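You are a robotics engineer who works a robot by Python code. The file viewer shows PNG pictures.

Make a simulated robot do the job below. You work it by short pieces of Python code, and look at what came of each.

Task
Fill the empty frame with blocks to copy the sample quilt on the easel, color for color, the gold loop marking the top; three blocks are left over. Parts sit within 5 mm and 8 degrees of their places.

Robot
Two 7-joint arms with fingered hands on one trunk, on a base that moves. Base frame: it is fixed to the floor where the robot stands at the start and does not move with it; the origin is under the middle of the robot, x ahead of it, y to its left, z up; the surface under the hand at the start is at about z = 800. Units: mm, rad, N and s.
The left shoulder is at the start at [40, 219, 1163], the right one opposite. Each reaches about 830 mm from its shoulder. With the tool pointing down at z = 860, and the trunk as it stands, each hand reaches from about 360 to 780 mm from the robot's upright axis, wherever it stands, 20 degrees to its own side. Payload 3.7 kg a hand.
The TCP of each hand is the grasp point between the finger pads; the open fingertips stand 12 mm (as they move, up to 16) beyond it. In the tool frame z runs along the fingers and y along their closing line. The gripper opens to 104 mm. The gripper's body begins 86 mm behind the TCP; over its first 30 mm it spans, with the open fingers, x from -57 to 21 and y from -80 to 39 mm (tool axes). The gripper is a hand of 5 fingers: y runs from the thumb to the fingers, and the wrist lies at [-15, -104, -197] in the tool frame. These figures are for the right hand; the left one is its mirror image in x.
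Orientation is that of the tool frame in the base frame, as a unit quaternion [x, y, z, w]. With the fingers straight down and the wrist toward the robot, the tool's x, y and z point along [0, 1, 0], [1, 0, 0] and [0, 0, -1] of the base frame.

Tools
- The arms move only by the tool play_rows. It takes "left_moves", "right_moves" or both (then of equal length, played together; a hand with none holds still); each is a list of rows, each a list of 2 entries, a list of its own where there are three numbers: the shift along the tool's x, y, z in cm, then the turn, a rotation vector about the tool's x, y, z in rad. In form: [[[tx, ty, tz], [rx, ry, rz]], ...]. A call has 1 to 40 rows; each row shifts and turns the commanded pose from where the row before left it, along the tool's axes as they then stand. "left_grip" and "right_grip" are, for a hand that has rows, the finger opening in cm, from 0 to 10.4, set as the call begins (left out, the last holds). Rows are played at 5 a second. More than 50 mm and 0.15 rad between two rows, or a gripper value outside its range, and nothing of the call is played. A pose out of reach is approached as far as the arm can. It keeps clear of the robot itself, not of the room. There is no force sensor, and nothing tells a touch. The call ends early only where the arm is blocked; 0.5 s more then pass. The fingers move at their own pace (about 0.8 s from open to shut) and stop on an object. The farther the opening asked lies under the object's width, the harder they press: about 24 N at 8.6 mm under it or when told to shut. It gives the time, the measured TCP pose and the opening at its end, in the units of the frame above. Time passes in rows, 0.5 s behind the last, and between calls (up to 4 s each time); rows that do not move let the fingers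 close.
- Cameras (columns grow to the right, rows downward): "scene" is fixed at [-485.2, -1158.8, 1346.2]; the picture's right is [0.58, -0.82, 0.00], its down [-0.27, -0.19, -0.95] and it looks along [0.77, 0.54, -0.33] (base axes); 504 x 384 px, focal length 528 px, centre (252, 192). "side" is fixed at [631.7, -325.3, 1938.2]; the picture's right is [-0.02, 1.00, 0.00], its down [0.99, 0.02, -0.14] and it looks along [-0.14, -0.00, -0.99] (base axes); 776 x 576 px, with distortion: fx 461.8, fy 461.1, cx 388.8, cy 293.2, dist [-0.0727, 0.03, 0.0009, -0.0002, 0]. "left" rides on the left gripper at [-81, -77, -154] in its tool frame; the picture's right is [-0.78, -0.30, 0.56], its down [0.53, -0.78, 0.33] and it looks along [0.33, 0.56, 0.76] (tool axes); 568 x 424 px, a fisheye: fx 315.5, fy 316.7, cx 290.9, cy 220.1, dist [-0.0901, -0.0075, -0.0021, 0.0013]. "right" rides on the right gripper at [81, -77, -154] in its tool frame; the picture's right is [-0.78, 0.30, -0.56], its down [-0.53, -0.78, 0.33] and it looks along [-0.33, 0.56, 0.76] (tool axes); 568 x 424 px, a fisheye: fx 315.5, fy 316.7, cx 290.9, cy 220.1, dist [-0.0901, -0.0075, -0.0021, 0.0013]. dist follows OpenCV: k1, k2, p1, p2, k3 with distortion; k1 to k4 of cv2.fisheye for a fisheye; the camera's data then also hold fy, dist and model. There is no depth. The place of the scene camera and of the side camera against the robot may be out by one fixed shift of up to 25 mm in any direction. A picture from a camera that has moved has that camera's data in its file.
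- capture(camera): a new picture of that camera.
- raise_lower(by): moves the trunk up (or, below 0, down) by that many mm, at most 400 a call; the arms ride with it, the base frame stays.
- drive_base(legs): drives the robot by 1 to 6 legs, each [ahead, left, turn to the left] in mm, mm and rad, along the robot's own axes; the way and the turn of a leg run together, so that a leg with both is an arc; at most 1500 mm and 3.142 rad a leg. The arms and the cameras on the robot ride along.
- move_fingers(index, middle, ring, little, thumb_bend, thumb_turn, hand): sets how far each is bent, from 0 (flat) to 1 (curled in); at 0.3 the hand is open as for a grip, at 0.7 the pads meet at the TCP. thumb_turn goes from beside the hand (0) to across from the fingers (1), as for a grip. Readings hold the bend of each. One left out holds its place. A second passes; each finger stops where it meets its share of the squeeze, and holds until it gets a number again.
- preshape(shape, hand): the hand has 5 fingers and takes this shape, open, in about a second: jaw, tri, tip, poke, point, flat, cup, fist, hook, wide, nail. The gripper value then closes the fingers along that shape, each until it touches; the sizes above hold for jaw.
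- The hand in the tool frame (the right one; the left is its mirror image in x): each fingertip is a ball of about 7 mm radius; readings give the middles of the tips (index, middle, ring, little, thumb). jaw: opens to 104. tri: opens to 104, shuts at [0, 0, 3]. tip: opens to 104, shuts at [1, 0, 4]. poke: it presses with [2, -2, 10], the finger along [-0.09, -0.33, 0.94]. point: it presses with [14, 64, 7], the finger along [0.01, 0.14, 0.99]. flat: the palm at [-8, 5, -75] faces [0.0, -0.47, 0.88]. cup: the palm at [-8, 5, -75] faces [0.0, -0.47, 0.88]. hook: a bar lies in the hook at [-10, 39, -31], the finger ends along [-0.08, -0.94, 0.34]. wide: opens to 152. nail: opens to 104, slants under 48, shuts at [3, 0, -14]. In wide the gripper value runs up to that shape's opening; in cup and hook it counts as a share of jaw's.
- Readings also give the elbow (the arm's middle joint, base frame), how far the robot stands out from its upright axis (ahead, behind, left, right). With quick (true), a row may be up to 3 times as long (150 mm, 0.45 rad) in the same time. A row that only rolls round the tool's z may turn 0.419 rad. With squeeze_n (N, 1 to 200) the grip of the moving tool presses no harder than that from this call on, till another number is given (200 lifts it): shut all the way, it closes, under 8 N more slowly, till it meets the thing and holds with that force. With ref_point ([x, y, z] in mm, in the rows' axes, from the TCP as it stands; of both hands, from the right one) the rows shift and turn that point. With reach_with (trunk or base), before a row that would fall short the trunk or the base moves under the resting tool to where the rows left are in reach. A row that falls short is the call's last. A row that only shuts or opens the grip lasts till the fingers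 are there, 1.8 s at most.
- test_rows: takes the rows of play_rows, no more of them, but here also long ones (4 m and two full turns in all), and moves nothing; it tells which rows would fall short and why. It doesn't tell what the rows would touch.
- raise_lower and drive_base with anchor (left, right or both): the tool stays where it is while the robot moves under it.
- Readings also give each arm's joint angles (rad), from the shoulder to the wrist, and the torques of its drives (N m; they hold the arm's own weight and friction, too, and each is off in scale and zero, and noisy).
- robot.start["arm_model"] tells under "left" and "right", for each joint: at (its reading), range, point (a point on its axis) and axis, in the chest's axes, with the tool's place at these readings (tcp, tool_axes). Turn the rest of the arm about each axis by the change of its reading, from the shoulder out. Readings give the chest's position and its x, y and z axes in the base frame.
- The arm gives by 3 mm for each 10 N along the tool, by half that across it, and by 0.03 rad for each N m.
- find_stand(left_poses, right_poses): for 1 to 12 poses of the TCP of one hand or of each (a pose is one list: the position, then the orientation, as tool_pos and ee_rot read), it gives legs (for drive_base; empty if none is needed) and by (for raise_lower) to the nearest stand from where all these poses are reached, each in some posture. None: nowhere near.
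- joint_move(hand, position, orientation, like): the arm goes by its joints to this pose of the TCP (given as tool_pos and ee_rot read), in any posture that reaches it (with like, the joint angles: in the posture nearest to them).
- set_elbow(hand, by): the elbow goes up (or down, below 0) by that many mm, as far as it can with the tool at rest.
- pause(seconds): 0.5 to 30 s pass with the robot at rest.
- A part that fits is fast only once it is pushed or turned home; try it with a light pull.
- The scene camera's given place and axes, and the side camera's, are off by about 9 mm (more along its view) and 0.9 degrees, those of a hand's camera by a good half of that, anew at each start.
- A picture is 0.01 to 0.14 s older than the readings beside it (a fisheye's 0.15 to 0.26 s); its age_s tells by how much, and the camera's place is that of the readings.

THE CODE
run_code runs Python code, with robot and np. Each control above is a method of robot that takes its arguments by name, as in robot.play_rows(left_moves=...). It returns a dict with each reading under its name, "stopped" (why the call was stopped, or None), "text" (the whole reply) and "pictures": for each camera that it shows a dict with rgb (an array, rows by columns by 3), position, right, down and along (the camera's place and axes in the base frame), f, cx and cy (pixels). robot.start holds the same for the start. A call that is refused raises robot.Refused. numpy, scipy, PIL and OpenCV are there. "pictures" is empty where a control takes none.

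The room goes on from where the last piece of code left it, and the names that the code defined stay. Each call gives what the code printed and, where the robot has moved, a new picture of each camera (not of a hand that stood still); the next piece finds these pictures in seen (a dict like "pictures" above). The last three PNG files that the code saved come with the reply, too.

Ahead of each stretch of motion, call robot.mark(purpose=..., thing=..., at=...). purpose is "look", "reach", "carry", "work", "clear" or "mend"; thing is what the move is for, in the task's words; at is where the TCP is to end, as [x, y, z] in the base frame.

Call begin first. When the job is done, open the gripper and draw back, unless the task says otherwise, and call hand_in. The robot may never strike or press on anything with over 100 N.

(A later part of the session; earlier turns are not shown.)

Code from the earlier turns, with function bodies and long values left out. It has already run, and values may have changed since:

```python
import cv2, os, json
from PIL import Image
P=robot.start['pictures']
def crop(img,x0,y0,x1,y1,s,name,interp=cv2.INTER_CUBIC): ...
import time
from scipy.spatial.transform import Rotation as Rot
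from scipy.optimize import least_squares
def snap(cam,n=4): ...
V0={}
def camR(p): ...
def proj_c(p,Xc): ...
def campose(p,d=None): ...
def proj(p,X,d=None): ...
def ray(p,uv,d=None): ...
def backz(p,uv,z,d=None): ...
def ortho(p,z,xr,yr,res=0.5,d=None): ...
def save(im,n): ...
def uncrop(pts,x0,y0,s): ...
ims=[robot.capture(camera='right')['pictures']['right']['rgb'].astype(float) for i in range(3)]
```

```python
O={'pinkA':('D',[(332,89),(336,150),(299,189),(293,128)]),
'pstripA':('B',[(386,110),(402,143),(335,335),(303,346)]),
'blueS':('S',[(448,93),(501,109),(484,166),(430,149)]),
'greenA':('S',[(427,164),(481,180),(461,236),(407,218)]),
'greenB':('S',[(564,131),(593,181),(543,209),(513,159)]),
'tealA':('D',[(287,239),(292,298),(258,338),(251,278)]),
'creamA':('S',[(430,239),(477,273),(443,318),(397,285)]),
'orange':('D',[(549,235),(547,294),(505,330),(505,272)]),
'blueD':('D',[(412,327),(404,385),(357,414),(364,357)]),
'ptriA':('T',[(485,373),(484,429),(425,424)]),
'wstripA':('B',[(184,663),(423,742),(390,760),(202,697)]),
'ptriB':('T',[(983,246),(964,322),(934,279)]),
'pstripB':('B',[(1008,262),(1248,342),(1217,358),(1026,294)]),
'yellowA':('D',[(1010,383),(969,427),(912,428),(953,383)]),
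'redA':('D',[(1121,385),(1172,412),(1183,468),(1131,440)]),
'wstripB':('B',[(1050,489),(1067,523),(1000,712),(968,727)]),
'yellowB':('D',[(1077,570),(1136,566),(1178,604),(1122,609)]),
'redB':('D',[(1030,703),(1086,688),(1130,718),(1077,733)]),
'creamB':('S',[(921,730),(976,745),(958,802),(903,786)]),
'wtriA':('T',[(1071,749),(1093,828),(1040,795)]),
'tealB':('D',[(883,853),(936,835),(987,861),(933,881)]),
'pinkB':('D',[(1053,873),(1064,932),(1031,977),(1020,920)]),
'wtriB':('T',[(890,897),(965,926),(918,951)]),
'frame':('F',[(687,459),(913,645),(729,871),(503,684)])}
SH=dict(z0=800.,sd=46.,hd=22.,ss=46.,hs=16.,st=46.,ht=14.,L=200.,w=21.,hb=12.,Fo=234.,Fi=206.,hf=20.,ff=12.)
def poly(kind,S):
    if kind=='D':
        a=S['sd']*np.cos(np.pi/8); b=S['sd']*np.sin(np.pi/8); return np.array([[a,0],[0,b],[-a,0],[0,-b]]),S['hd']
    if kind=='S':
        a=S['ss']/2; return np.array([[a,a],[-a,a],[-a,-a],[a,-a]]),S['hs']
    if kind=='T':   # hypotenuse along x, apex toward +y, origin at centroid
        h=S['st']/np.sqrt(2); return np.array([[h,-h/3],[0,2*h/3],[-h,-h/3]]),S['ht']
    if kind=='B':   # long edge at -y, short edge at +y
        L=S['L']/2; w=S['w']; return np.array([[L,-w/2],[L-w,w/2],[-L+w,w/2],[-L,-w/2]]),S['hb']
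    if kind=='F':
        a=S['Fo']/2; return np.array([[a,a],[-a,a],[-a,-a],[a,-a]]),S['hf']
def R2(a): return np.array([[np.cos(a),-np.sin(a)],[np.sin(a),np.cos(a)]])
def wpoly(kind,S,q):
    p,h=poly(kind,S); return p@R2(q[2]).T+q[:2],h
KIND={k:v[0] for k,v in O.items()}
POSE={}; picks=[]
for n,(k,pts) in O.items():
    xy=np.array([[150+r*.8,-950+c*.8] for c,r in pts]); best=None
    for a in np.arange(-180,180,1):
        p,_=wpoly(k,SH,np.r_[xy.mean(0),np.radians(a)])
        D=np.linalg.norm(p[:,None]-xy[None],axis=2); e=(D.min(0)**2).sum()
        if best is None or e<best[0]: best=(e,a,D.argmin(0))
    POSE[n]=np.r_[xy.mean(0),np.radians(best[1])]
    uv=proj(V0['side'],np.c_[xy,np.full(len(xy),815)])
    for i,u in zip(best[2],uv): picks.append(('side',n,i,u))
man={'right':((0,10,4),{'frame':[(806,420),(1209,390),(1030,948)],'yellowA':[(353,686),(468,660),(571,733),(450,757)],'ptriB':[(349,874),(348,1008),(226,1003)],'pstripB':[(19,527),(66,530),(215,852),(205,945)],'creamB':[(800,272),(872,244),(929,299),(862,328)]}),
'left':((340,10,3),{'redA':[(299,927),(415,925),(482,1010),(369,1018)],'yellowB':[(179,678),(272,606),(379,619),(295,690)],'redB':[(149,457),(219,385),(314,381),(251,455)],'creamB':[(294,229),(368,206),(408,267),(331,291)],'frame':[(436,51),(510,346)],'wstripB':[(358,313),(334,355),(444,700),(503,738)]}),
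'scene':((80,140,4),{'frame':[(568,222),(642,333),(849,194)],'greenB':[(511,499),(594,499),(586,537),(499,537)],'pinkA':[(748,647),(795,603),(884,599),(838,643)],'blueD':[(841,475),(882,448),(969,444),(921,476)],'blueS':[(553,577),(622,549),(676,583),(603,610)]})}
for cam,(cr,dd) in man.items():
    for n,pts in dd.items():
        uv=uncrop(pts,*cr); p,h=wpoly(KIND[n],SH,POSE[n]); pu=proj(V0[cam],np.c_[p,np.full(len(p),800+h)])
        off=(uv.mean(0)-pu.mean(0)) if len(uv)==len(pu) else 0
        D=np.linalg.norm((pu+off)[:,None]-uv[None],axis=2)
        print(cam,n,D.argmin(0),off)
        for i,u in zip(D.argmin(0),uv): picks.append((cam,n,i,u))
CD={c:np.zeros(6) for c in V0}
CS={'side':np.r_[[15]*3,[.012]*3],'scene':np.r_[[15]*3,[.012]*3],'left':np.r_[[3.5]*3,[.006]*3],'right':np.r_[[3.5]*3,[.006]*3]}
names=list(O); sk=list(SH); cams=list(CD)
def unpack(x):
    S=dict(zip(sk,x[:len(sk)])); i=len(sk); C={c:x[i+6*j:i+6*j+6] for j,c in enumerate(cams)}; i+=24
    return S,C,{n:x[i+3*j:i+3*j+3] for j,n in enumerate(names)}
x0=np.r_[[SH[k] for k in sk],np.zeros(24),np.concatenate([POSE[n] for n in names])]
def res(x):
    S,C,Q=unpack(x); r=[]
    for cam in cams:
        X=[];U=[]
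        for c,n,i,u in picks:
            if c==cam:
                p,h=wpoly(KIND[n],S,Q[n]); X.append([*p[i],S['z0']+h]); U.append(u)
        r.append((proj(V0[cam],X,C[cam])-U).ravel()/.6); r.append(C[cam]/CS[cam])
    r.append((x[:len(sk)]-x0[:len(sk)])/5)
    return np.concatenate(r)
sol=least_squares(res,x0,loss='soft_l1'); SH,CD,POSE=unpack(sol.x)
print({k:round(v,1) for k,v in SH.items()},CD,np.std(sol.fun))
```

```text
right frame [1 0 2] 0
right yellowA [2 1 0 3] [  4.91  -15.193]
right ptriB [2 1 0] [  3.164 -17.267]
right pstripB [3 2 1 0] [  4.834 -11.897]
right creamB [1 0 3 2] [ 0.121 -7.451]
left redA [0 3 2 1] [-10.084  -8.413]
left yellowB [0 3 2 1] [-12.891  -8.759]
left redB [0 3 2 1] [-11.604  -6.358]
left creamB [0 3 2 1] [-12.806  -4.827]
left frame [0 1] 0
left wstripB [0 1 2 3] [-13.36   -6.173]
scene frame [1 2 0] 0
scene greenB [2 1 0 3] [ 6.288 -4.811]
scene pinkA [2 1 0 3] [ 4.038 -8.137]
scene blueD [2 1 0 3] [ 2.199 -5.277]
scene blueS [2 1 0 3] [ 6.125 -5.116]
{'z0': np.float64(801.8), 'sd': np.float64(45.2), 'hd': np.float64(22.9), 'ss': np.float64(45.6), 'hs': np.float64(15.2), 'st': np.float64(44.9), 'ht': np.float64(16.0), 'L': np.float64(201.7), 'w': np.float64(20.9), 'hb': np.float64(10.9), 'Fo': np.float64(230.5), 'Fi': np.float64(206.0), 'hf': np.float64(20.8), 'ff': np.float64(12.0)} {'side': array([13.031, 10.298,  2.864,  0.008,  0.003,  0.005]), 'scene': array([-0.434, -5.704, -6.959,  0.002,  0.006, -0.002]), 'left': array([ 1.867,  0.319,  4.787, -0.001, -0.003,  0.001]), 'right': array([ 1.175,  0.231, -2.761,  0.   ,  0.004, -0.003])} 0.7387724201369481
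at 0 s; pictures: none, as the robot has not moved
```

```python
from scipy.ndimage import map_coordinates, gaussian_filter
INFRAME=set()
def prism(n,S,Q):
    p,h=wpoly(KIND[n],S,Q[n]); zb=S['z0']+(S['ff'] if n in INFRAME else 0)
    if len(Q[n])>3: zb=Q[n][3]
    return p,zb,zb+h
def edges3(n,S,Q):
    """list of (A,B,tag)"""
    p,zb,zt=prism(n,S,Q); m=len(p); E=[]
    for i in range(m):
        j=(i+1)%m
        E.append(((*p[i],zt),(*p[j],zt))); 
    for i in range(m):
        j=(i+1)%m
        E.append(((*p[i],zb),(*p[j],zb)))
    for i in range(m): E.append(((*p[i],zb),(*p[i],zt)))
    if KIND[n]=='F':
        a=S['Fi']/2; q=np.array([[a,a],[-a,a],[-a,-a],[a,-a]])@R2(Q[n][2]).T+Q[n][:2]
        for i in range(4): E.append(((*q[i],zt),(*q[(i+1)%4],zt)))
        for i in range(4): E.append(((*q[i],zb+S['ff']),(*q[(i+1)%4],zb+S['ff'])))
    return np.array(E,float)
def solids(S,Q,objs):
    out=[]
    for n in objs:
        p,zb,zt=prism(n,S,Q)
        if KIND[n]=='F':
            out.append((n,p,zb,zb+S['ff'])); a=S['Fo']/2; b=S['Fi']/2
            for k in range(4):
                out.append((n,np.array([[a,a],[b,a],[b,-a],[a,-a]])@R2(Q[n][2]+k*np.pi/2).T+Q[n][:2],zb,zt))
        else: out.append((n,p,zb,zt))
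    return out
def hit(C,X,p,zb,zt,grow=0.):
    D=X-C; t0=np.zeros(len(X)); t1=np.ones(len(X))
    e=np.roll(p,-1,0)-p; nn=np.c_[e[:,1],-e[:,0]]; nn/=np.linalg.norm(nn,axis=1)[:,None]
    N=np.r_[np.c_[nn,np.zeros(len(p))],[[0,0,1],[0,0,-1]]]; d=np.r_[(nn*p).sum(1),zt,-zb]+grow
    for a,b in zip(N,d):
        den=D@a; num=b-C@a
        with np.errstate(divide='ignore',invalid='ignore'): t=num/den
        t1=np.where(den>0,np.minimum(t1,t),t1); t0=np.where(den<0,np.maximum(t0,t),t0)
    return t0<t1
def vis_samples(v,d,S,Q,targets,objs,step=2.5):
    R,C=campose(v,d); out=[]; sol=solids(S,Q,objs); H,W=v['rgb'].shape[:2]
    for n in targets:
        E=edges3(n,S,Q); m=len(poly(KIND[n],S)[0]); rows=[]
        if (((E.reshape(-1,3)-C)@R.T)[:,2]<10).any(): continue
        for ei,(A,B) in enumerate(E):
            l=np.linalg.norm(np.diff(proj(v,[A,B],d),axis=0)); mg=2.2
            if l<2*mg+.5: continue
            k=int(min(40,max(1,(l-2*mg)/step+1))); ts=np.linspace(mg/l,1-mg/l,k) if k>1 else [.5]
            rows+= [(ei,t) for t in ts]
        if not rows: continue
        ei=np.array([r[0] for r in rows]); t=np.array([r[1] for r in rows]); X=E[ei,0]+(E[ei,1]-E[ei,0])*t[:,None]
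        ok=np.ones(len(X),bool)
        for (n2,p,zb,zt) in sol: ok&=~hit(C,X,p,zb,zt,-0.15 if (n2==n or n2=='frame') else 0.3)
        uv=proj(v,X,d); tg=proj(v,X+(E[ei,1]-E[ei,0])*.01,d)-uv; tg/=np.linalg.norm(tg,axis=1)[:,None]; nr=np.c_[tg[:,1],-tg[:,0]]
        ok&=(uv[:,0]>4)&(uv[:,0]<W-5)&(uv[:,1]>4)&(uv[:,1]<H-5)
        if 'mask' in v:
            iu=np.clip(uv.round().astype(int),0,[W-1,H-1]); ok&=~v['mask'][iu[:,1],iu[:,0]]
        for i in np.where(ok)[0]: out.append((n,ei[i],t[i],uv[i],nr[i],m))
    return out
def measure(v,sm,rng=2.5,minsep=2.6,gmin=4):
    if not sm: return []
    im=v.get('avg',v['rgb'].astype(np.float32))
    uv=np.array([s[3] for s in sm]); nr=np.array([s[4] for s in sm]); tg=np.c_[-nr[:,1],nr[:,0]]
    ss=np.arange(-rng-1,rng+1.01,.25); prof=0
    for o in(-1,0,1):
        pts=uv[:,None]+nr[:,None]*ss[None,:,None]+tg[:,None]*o*.8
        prof=prof+cv2.remap(im,pts[...,0].astype(np.float32),pts[...,1].astype(np.float32),cv2.INTER_CUBIC)/3
    g=np.linalg.norm(prof[:,4:]-prof[:,:-4],axis=2); sg=ss[2:-2]; g=gaussian_filter(g,(0,1.2))
    out=[]
    for i,s in enumerate(sm):
        # skip samples with another near-parallel model edge too close
        dd=uv-uv[i]; dn=np.abs(dd@nr[i]); dt=np.abs(dd@tg[i])
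        near=(dn<minsep)&(dt<2.5)&(np.abs(nr@nr[i])>.85)
        if any((sm[j][0],sm[j][1])!=(s[0],s[1]) for j in np.where(near)[0]): 
            if not(v.get('cam')=='side' and s[1]<s[5]): continue
        gi=g[i]; pk=[j for j in range(1,len(gi)-1) if gi[j]>=gi[j-1] and gi[j]>gi[j+1] and gi[j]>gmin and gi[j]>.3*gi.max()]
        if not pk: continue
        j=max(pk,key=lambda j: gi[j]**.5*np.exp(-.5*(sg[j]/(rng*.7))**2))
        off=sg[j]+.25*.5*(gi[j-1]-gi[j+1])/(gi[j-1]-2*gi[j]+gi[j+1])
        w=min(1,gi[j]/20)*(1 if (s[1]<s[5] or s[1]>=2*s[5]) else .4)
        out.append((s[0],s[1],s[2],uv[i]+nr[i]*off,nr[i],w))
    return out
def pack_meas(ms):
    G={}
    for n in dict.fromkeys(m[0] for m in ms):
        mm=[m for m in ms if m[0]==n]
        G[n]=tuple(np.array([m[k] for m in mm]) for k in range(1,6))
    return G
def edge_res(v,d,S,Q,G,EC=None):
    if not G: return np.zeros(0)
    X=[];
    for n,(ei,t,u,nr,w) in G.items():
        E=EC[n] if EC is not None else edges3(n,S,Q); X.append(E[ei,0]+(E[ei,1]-E[ei,0])*t[:,None])
    uv=proj(v,np.concatenate(X),d); u,nr,w=[np.concatenate([g[k] for g in G.values()]) for k in(2,3,4)]
    return ((uv-u)*nr).sum(1)*w
def overlay(v,d,S,Q,objs,box,s,name,ms=None):
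    x0,y0,x1,y1=box; c=cv2.resize(v['rgb'][y0:y1,x0:x1],None,fx=s,fy=s,interpolation=cv2.INTER_CUBIC).copy()
    for sm in vis_samples({k:w for k,w in v.items() if k!='mask'},d,S,Q,objs,objs,step=1.5):
        q=(sm[3]-[x0,y0]+.5)*s-.5; cv2.circle(c,(int(q[0]*16),int(q[1]*16)),16,(0,255,255),-1,cv2.LINE_AA,4)
    if name: save(c,name)
    return c
def pmask(shape,polys):
    m=np.zeros(shape[:2],np.uint8)
    for p in polys: cv2.fillPoly(m,[np.array(p,np.int32)],1)
    return m>0
def circ(v):
    H,W=v['rgb'].shape[:2]; return cv2.dilate((cv2.blur(v['rgb'].max(2),(3,3))<6).astype(np.uint8),np.ones((9,9)))>0
V0['right']['mask']=pmask((424,568),[[(292,180),(340,155),(400,140),(568,230),(568,424),(440,424),(420,345),(380,322),(330,345),(262,375),(240,365),(250,330),(305,290),(340,240),(295,205)]])|circ(V0['right'])
V0['left']['mask']=circ(V0['left'])
V0['scene']['mask']=pmask((384,504),[[(303,250),(315,200),(305,140),(390,160),(415,240),(410,260),(345,272)]])
def refine(rng):
    global SH,CD,POSE
    G={c:pack_meas(measure(V0[c],vis_samples(V0[c],CD[c],SH,POSE,names,names),rng)) for c in cams}
    x1=np.r_[[SH[k] for k in sk],np.concatenate([CD[c] for c in cams]),np.concatenate([POSE[n] for n in names])]
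    def res(x):
        S,C,Q=unpack(x); EC={n:edges3(n,S,Q) for n in names}
        r=[edge_res(V0[c],C[c],S,Q,G[c],EC)/.35 for c in cams]
        return np.concatenate(r+[C[c]/CS[c] for c in cams]+[(x[:len(sk)]-x1[:len(sk)])/5])
    sol=least_squares(res,x1,loss='soft_l1',x_scale='jac',max_nfev=12); SH,CD,POSE=unpack(sol.x)
    print({k:round(float(v),1) for k,v in SH.items()},[ (c,len(edge_res(V0[c],CD[c],SH,POSE,G[c])),round(float(np.median(np.abs(edge_res(V0[c],CD[c],SH,POSE,G[c])))),2)) for c in cams])
t=time.time()
SH['ff']=15.
for rng in(2.5,2,1.5): refine(rng)
print(CD,time.time()-t)
overlay(V0['scene'],CD['scene'],SH,POSE,names,(80,160,360,325),5,'a.png')
overlay(V0['left'],CD['left'],SH,POSE,names,(350,15,568,275),5,'b.png')
overlay(V0['right'],CD['right'],SH,POSE,names,(0,10,360,290),4,'c.png');
```

```text
{'z0': 804.4, 'sd': 45.7, 'hd': 23.3, 'ss': 46.5, 'hs': 15.1, 'st': 46.2, 'ht': 15.4, 'L': 203.2, 'w': 22.2, 'hb': 11.2, 'Fo': 230.2, 'Fi': 205.1, 'hf': 21.7, 'ff': 15.0} [('side', 886, 0.08), ('scene', 567, 0.08), ('left', 617, 0.1), ('right', 1015, 0.09)]
{'z0': 805.5, 'sd': 45.7, 'hd': 23.3, 'ss': 46.4, 'hs': 15.1, 'st': 46.6, 'ht': 15.5, 'L': 203.0, 'w': 22.3, 'hb': 11.2, 'Fo': 230.0, 'Fi': 204.8, 'hf': 21.7, 'ff': 15.0} [('side', 896, 0.07), ('scene', 591, 0.07), ('left', 633, 0.09), ('right', 1003, 0.08)]
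{'z0': 806.1, 'sd': 45.7, 'hd': 23.2, 'ss': 46.4, 'hs': 15.0, 'st': 46.6, 'ht': 15.4, 'L': 202.9, 'w': 22.2, 'hb': 11.1, 'Fo': 229.8, 'Fi': 204.6, 'hf': 21.6, 'ff': 14.9} [('side', 900, 0.07), ('scene', 599, 0.07), ('left', 646, 0.09), ('right', 1014, 0.08)]
{'side': array([15.276, 18.704,  1.478,  0.   ,  0.003,  0.005]), 'scene': array([ 2.638, -4.391,  0.876, -0.001,  0.009, -0.005]), 'left': array([ 1.361, -0.54 ,  3.078, -0.003, -0.003, -0.   ]), 'right': array([ 0.503,  1.064, -4.008, -0.006,  0.003, -0.006])} 20.852312088012695
at 0 s; pictures: a.png, b.png, c.png
```

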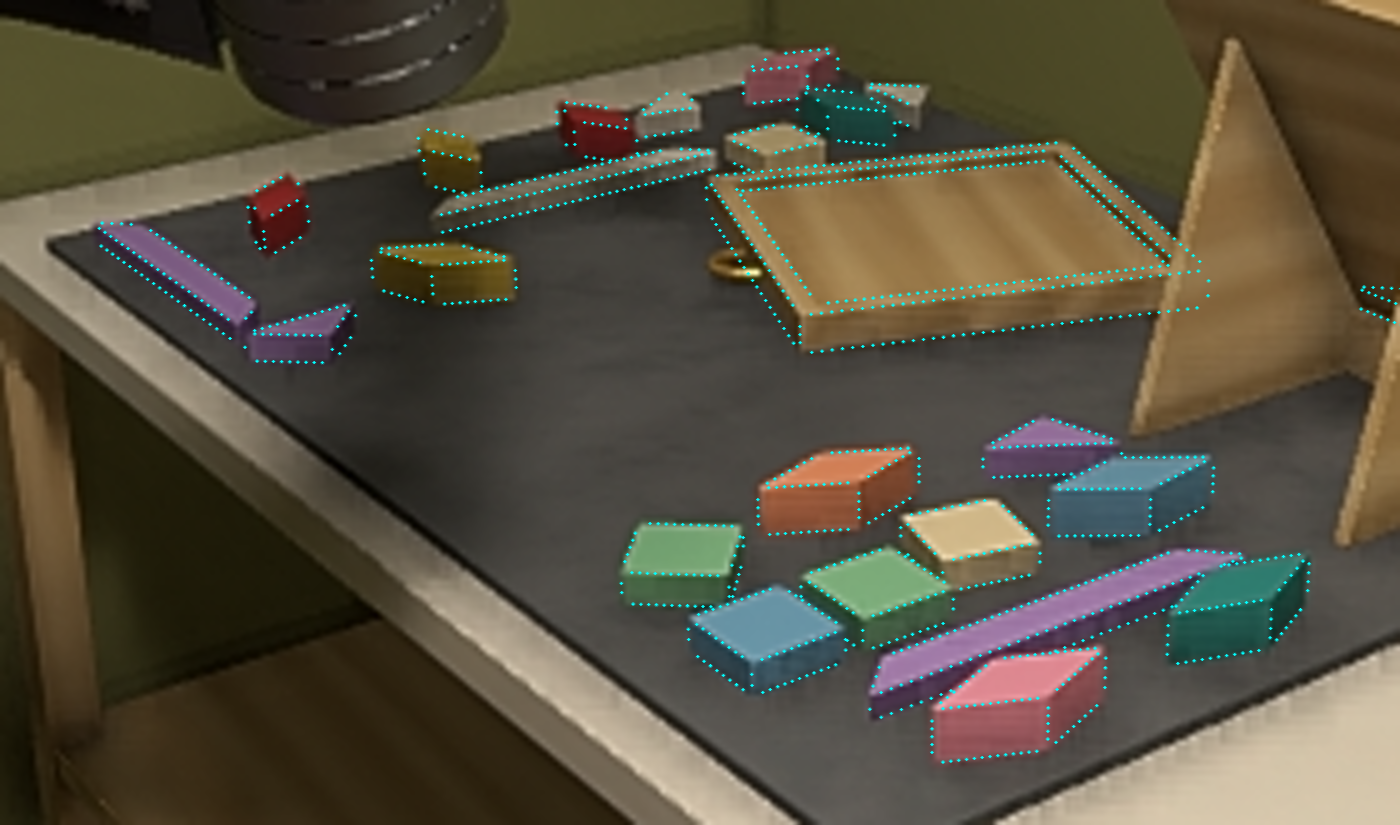

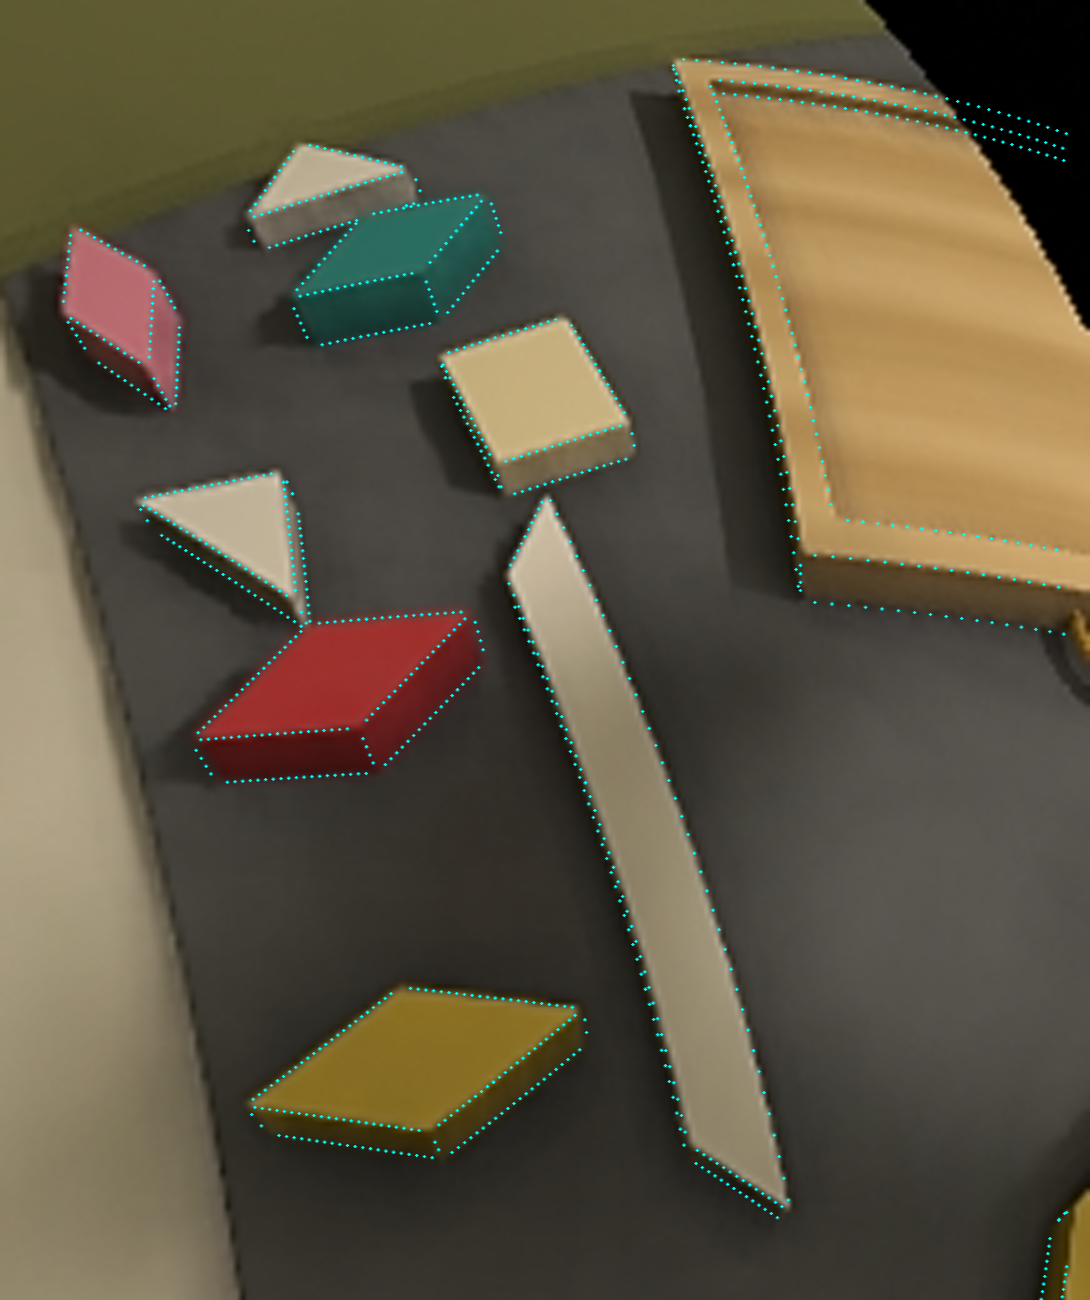

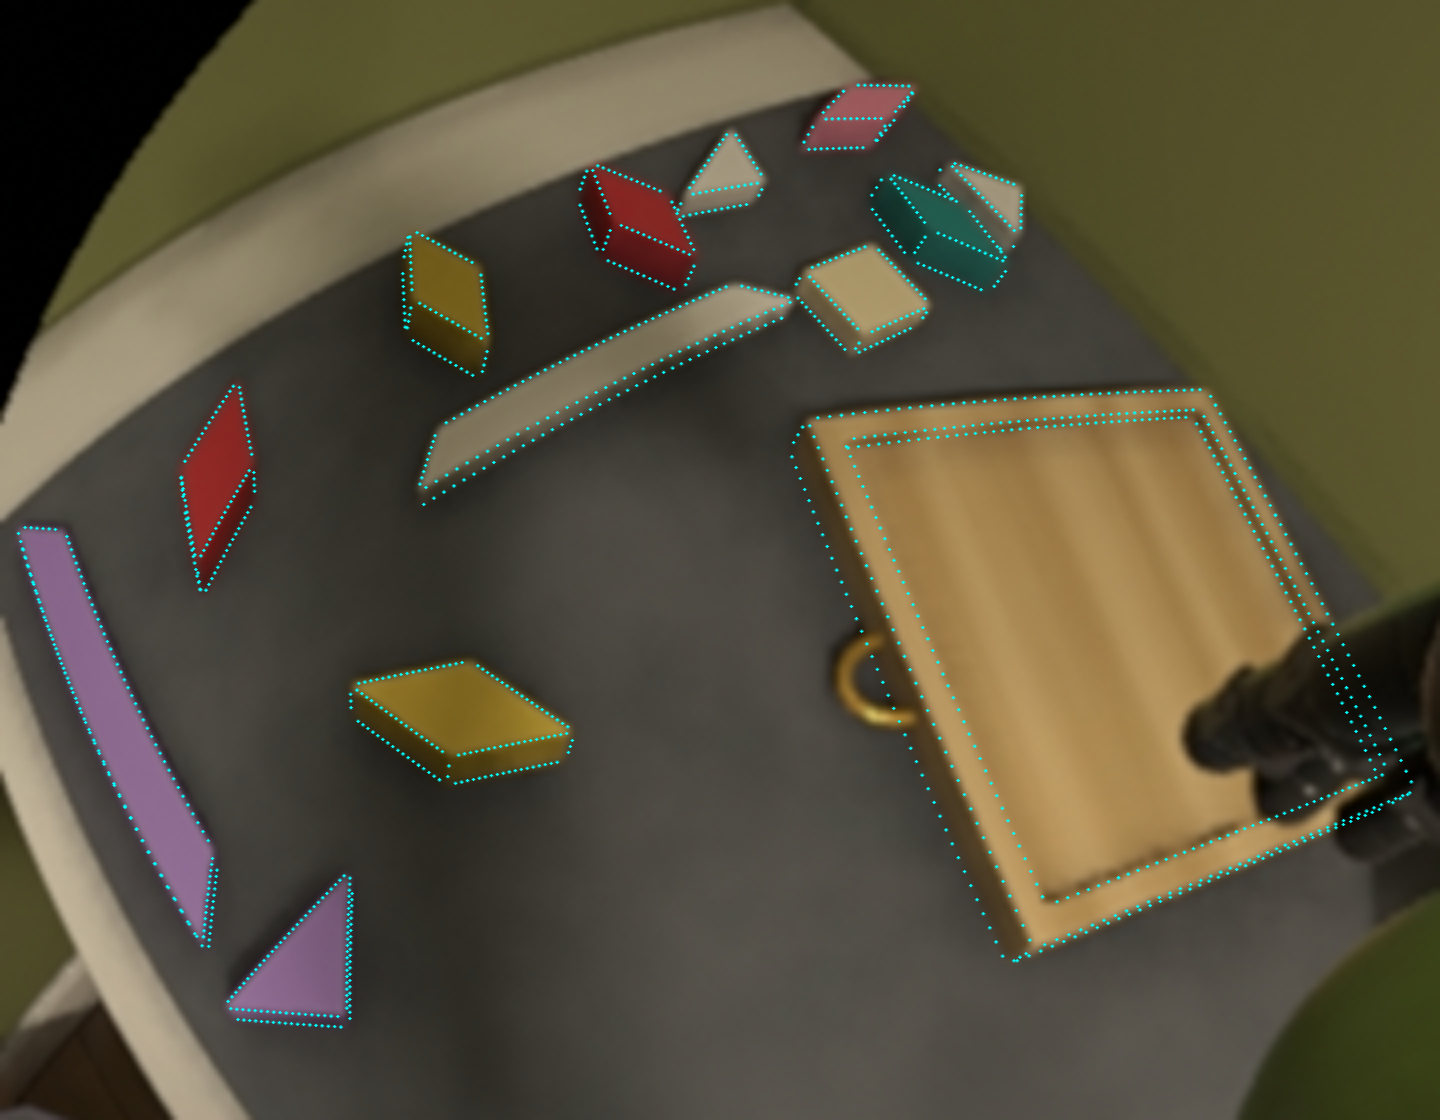

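```python
for rng in(1.5,1.5): refine(rng)
crop(V0['scene']['rgb'],0,130,504,384,3,'a.png')
crop(V0['side']['rgb'],380,0,776,300,3,'b.png')
def ortho_grid(v,d,z,xr,yr,res,name):
    im=ortho(v,z,xr,yr,res,d).copy()
    for x in range(int(np.ceil(xr[0]/100))*100,int(xr[1]),100):
        r=int((x-xr[0])/res); cv2.line(im,(0,r),(im.shape[1],r),(0,160,160),1); cv2.putText(im,str(x),(2,r-3),0,.45,(255,255,0),1)
    for y in range(int(np.ceil(yr[0]/100))*100,int(yr[1]),100):
        c=int((y-yr[0])/res); cv2.line(im,(c,0),(c,im.shape[0]),(0,160,160),1); cv2.putText(im,str(y),(c+2,12),0,.45,(255,255,0),1)
    save(im,name)
ortho_grid(V0['side'],CD['side'],SH['z0'],(0,1100),(-1200,300),1,'c.png')
for n in names: print(n,POSE[n][:2].round(1),np.degrees(POSE[n][2]).round(1))
```

```text
{'z0': 806.5, 'sd': 45.6, 'hd': 23.2, 'ss': 46.3, 'hs': 14.9, 'st': 46.5, 'ht': 15.4, 'L': 202.8, 'w': 22.2, 'hb': 11.0, 'Fo': 229.7, 'Fi': 204.5, 'hf': 21.6, 'ff': 14.9} [('side', 900, 0.07), ('scene', 598, 0.07), ('left', 642, 0.09), ('right', 1006, 0.08)]
{'z0': 806.7, 'sd': 45.6, 'hd': 23.2, 'ss': 46.3, 'hs': 14.9, 'st': 46.5, 'ht': 15.4, 'L': 202.7, 'w': 22.2, 'hb': 11.0, 'Fo': 229.6, 'Fi': 204.4, 'hf': 21.6, 'ff': 14.9} [('side', 900, 0.07), ('scene', 598, 0.07), ('left', 645, 0.09), ('right', 1015, 0.08)]
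pinkA [ 286.  -681.8] -20.6
pstripA [ 357.2 -652.6] -19.1
blueS [ 275.8 -565.2] -107.9
greenA [ 330.6 -581.8] -110.0
greenB [ 307.5 -495.4] -149.5
tealA [ 403.2 -715.4] 164.4
creamA [ 393.8 -587.3] -122.4
orange [ 398.  -513.7] -24.6
blueD [ 468.7 -626. ] -31.9
ptriA [ 496.1 -565.1] -49.9
wstripA [ 741.4 -695.3] -107.9
ptriB [ 394.3 -171.9] 166.0
pstripB [418.  -41.3] -107.3
yellowA [ 493.5 -172.1] -66.3
redA [508.7 -23. ] 36.5
wstripB [ 656.4 -121.7] -18.6
yellowB [636.  -39.4] 71.3
redB [732.3 -76.7] 78.7
creamB [ 778.5 -186.5] -18.0
wtriA [797.8 -84.7] -164.7
tealB [ 849.4 -190.3] -94.9
pinkB [ 902.2 -106.3] -13.5
wtriB [ 903.6 -198.4] -109.9
frame [ 698.6 -369.9] -39.0
at 0 s; pictures: a.png, b.png, c.png
```

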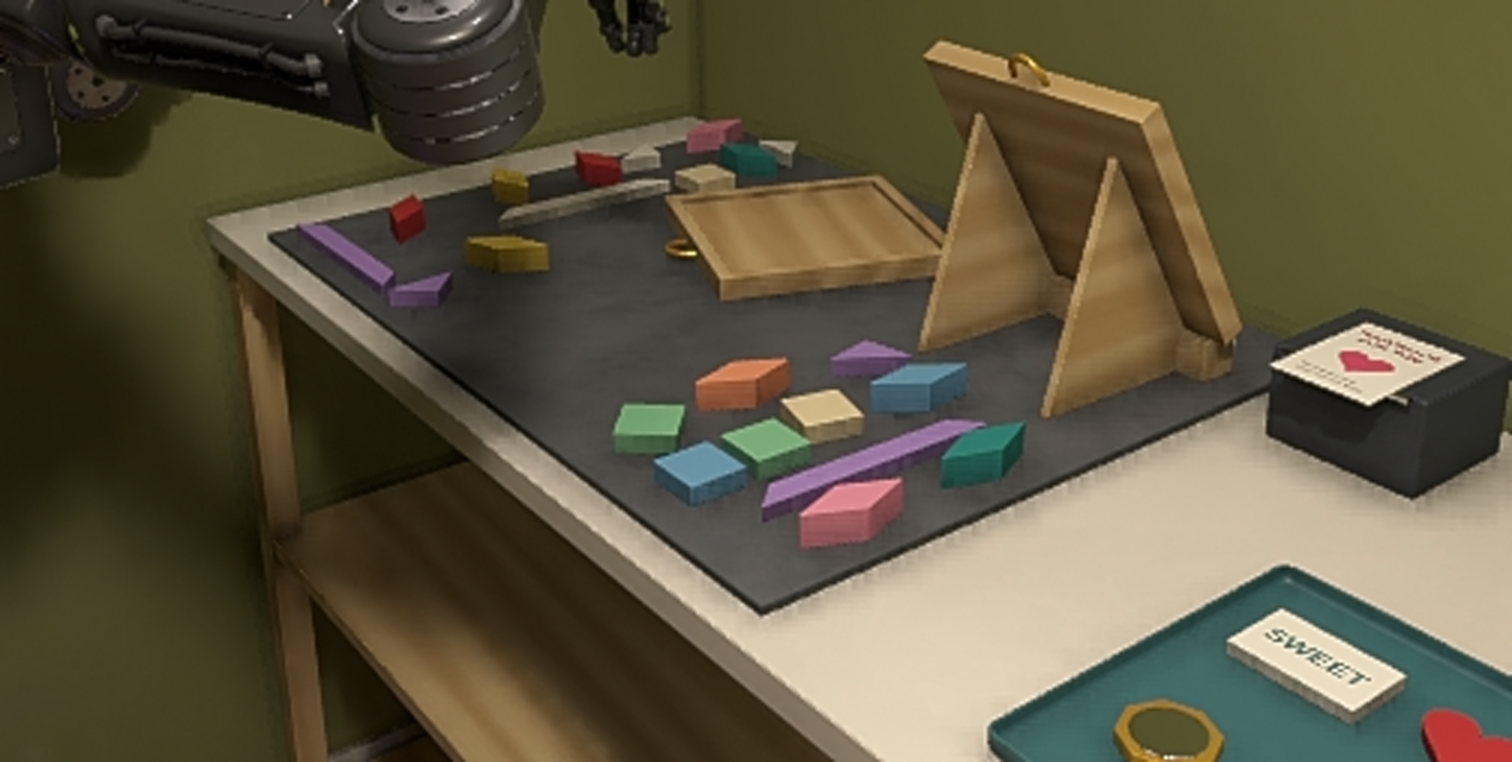

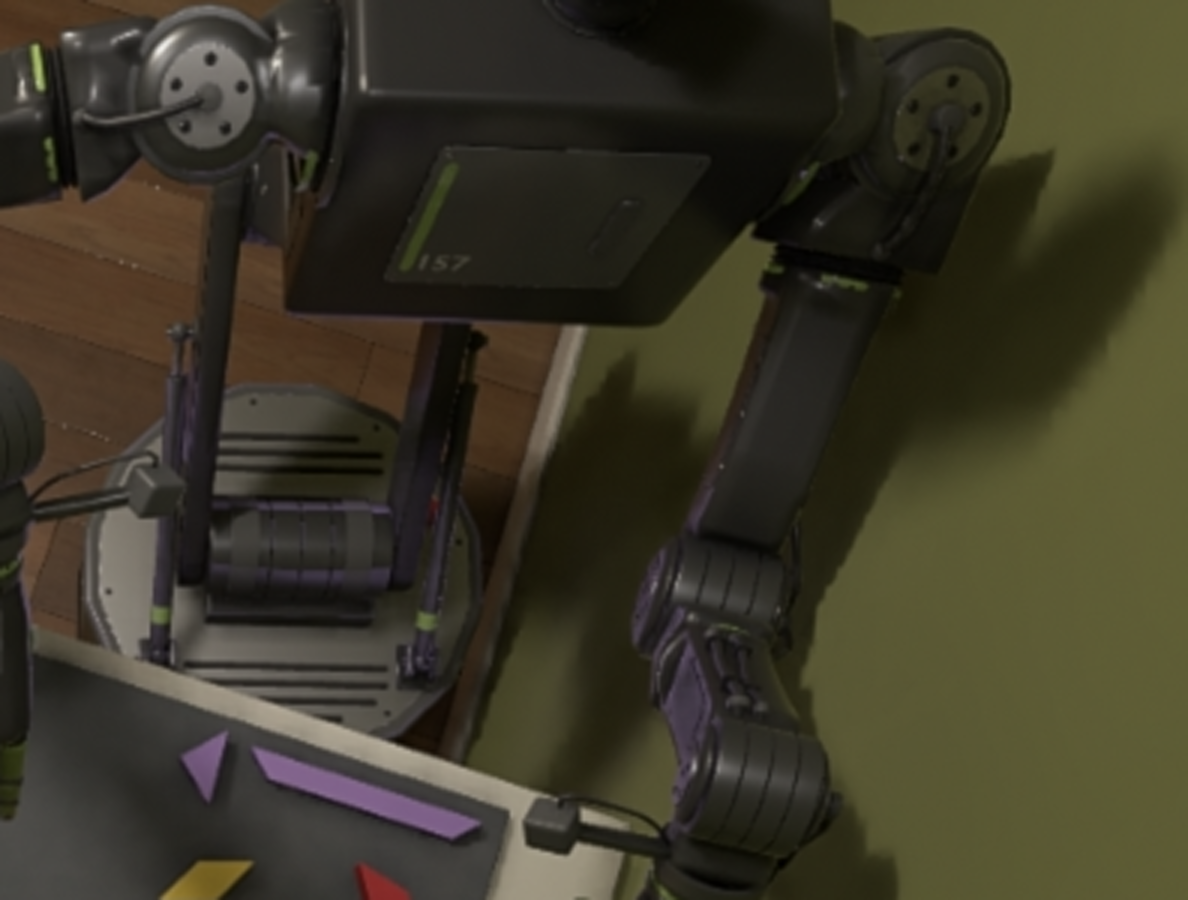

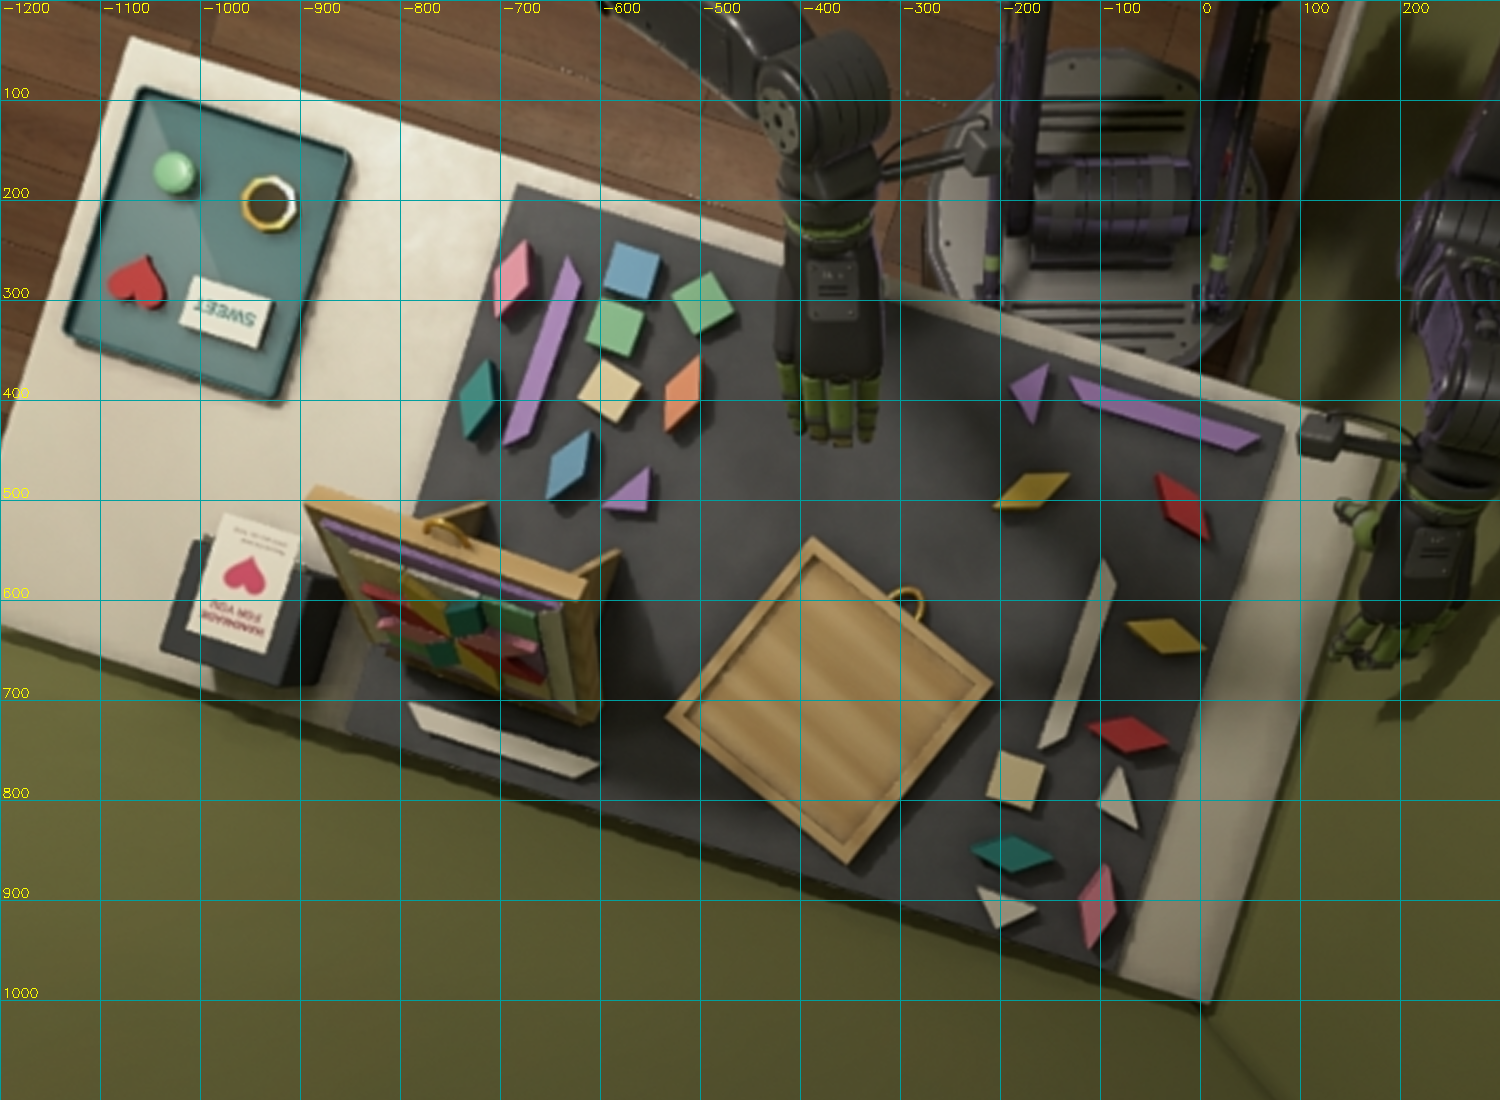

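```python
def tri(obs):
    A=np.zeros((3,3)); b=np.zeros(3); L=[]
    for v,d,uv in obs:
        C,r=ray(v,uv,d); r=r[0]; M=np.eye(3)-np.outer(r,r); A+=M; b+=M@C; L.append((C,M))
    X=np.linalg.solve(A,b); return X,[round(float(np.linalg.norm(M@(X-C))),1) for C,M in L]
sd=lambda uv:(V0['side'],CD['side'],uv); sc=lambda uv:(V0['scene'],CD['scene'],uv)
TA=np.radians(-17.5)
def uvz(X): X=np.asarray(X,float); return np.r_[R2(-TA)@X[:2],X[2:]]
def xyz(U): U=np.asarray(U,float); return np.r_[R2(TA)@U[:2],U[2:]]
a=lambda p:uncrop(p,150,275,7); b=lambda p:uncrop(p,80,140,4)
for nm,p,q in [('top back +v',(822,355),(912,36)),('top front +v',(792,417),(930,15)),('top back -v',(95,73),(1203,125)),('top front -v',(57,127),(1226,97)),('foot +v',(918,272),(908,427)),('foot -v',(553,130),(1072,516)),('bottom front -v',(212,520),(1335,397))]:
    X,e=tri([sd(a(p)),sc(b(q))]); print(nm,uvz(X),e)
for p in [(37,-1068),(432,186),(1003,10)]: print('table',uvz([*p,803]))
# wall corner: vertical line seen by side, scene, left, right cameras
L=[]
for v,d,pts in [(V0['side'],CD['side'],[(532,522),(570,573)]),(V0['scene'],CD['scene'],[(233,160),(232,30)]),(V0['left'],CD['left'],[(290,83),(215,8)])]:
    C,r=ray(v,pts,d)
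    for k in r: n=np.array([-k[1],k[0]]); n/=np.linalg.norm(n); L.append((n,n@C[:2]))
X=np.linalg.lstsq(np.array([l[0] for l in L]),np.array([l[1] for l in L]),rcond=None)[0]; print('corner',uvz([*X,0]),[round(l[0]@X-l[1],1) for l in L])
c=lambda p:uncrop(p,380,0,3)
print('skirting top',[uvz(backz(V0['side'],c(p),90,CD['side'])[0]) for p in [(588,328),(468,760)]])
for z in (150,200,250,300): print(z,backz(V0['side'],c([(80,570),(484,570),(283,383)]),z,CD['side']).round())
# shelf corner: on plane u=380
C,r=ray(V0['scene'],uncrop([(275,543),(455,762),(235,262)],0,130,3),CD['scene'])
for k in r:
    for u in (370,385): t=(u-uvz(C)[0])/uvz(k)[0]; print('shelf',uvz(C+t*k).round())
crop(V0['scene']['rgb'],0,30,250,210,5,'a.png')
crop(V0['side']['rgb'],540,200,680,400,6,'b.png')
crop(V0['left']['rgb'],0,130,360,424,4,'c.png')
```

```text
top back +v [ 732.318 -347.205 1037.966] [0.6, 0.6]
top front +v [ 749.874 -345.43  1048.066] [0.6, 0.6]
top back -v [ 724.958 -575.249 1037.088] [0.5, 0.5]
top front -v [ 742.795 -573.978 1048.487] [0.8, 0.8]
foot +v [ 698.886 -389.044  806.366] [0.5, 0.5]
foot -v [ 693.14  -530.808  805.38 ] [0.1, 0.1]
bottom front -v [ 856.828 -577.763  849.005] [1.1, 1.1]
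table [  356.441 -1007.444   803.   ]
table [356.074 307.296 803.   ]
table [953.571 311.145 803.   ]
corner [974.097 323.232   0.   ] [np.float64(-10.9), np.float64(-2.8), np.float64(4.8), np.float64(10.4), np.float64(-3.2), np.float64(1.3)]
skirting top [array([-560.473,  323.965,   90.   ]), array([119.562, 331.094,  90.   ])]
150 [[ -22. -258.  150.]
 [ -37.  290.  150.]
 [-302.   19.  150.]]
200 [[  -4. -260.  200.]
 [ -18.  273.  200.]
 [-276.   10.  200.]]
250 [[  15. -261.  250.]
 [   1.  257.  250.]
 [-249.    0.  250.]]
300 [[  34. -262.  300.]
 [  20.  240.  300.]
 [-222.   -9.  300.]]
shelf [370. 273. 428.]
shelf [385. 320. 400.]
shelf [ 370. -154.  413.]
shelf [ 385. -120.  384.]
shelf [370. 291. 752.]
shelf [385. 339. 733.]
at 0 s; pictures: a.png, b.png, c.png
```

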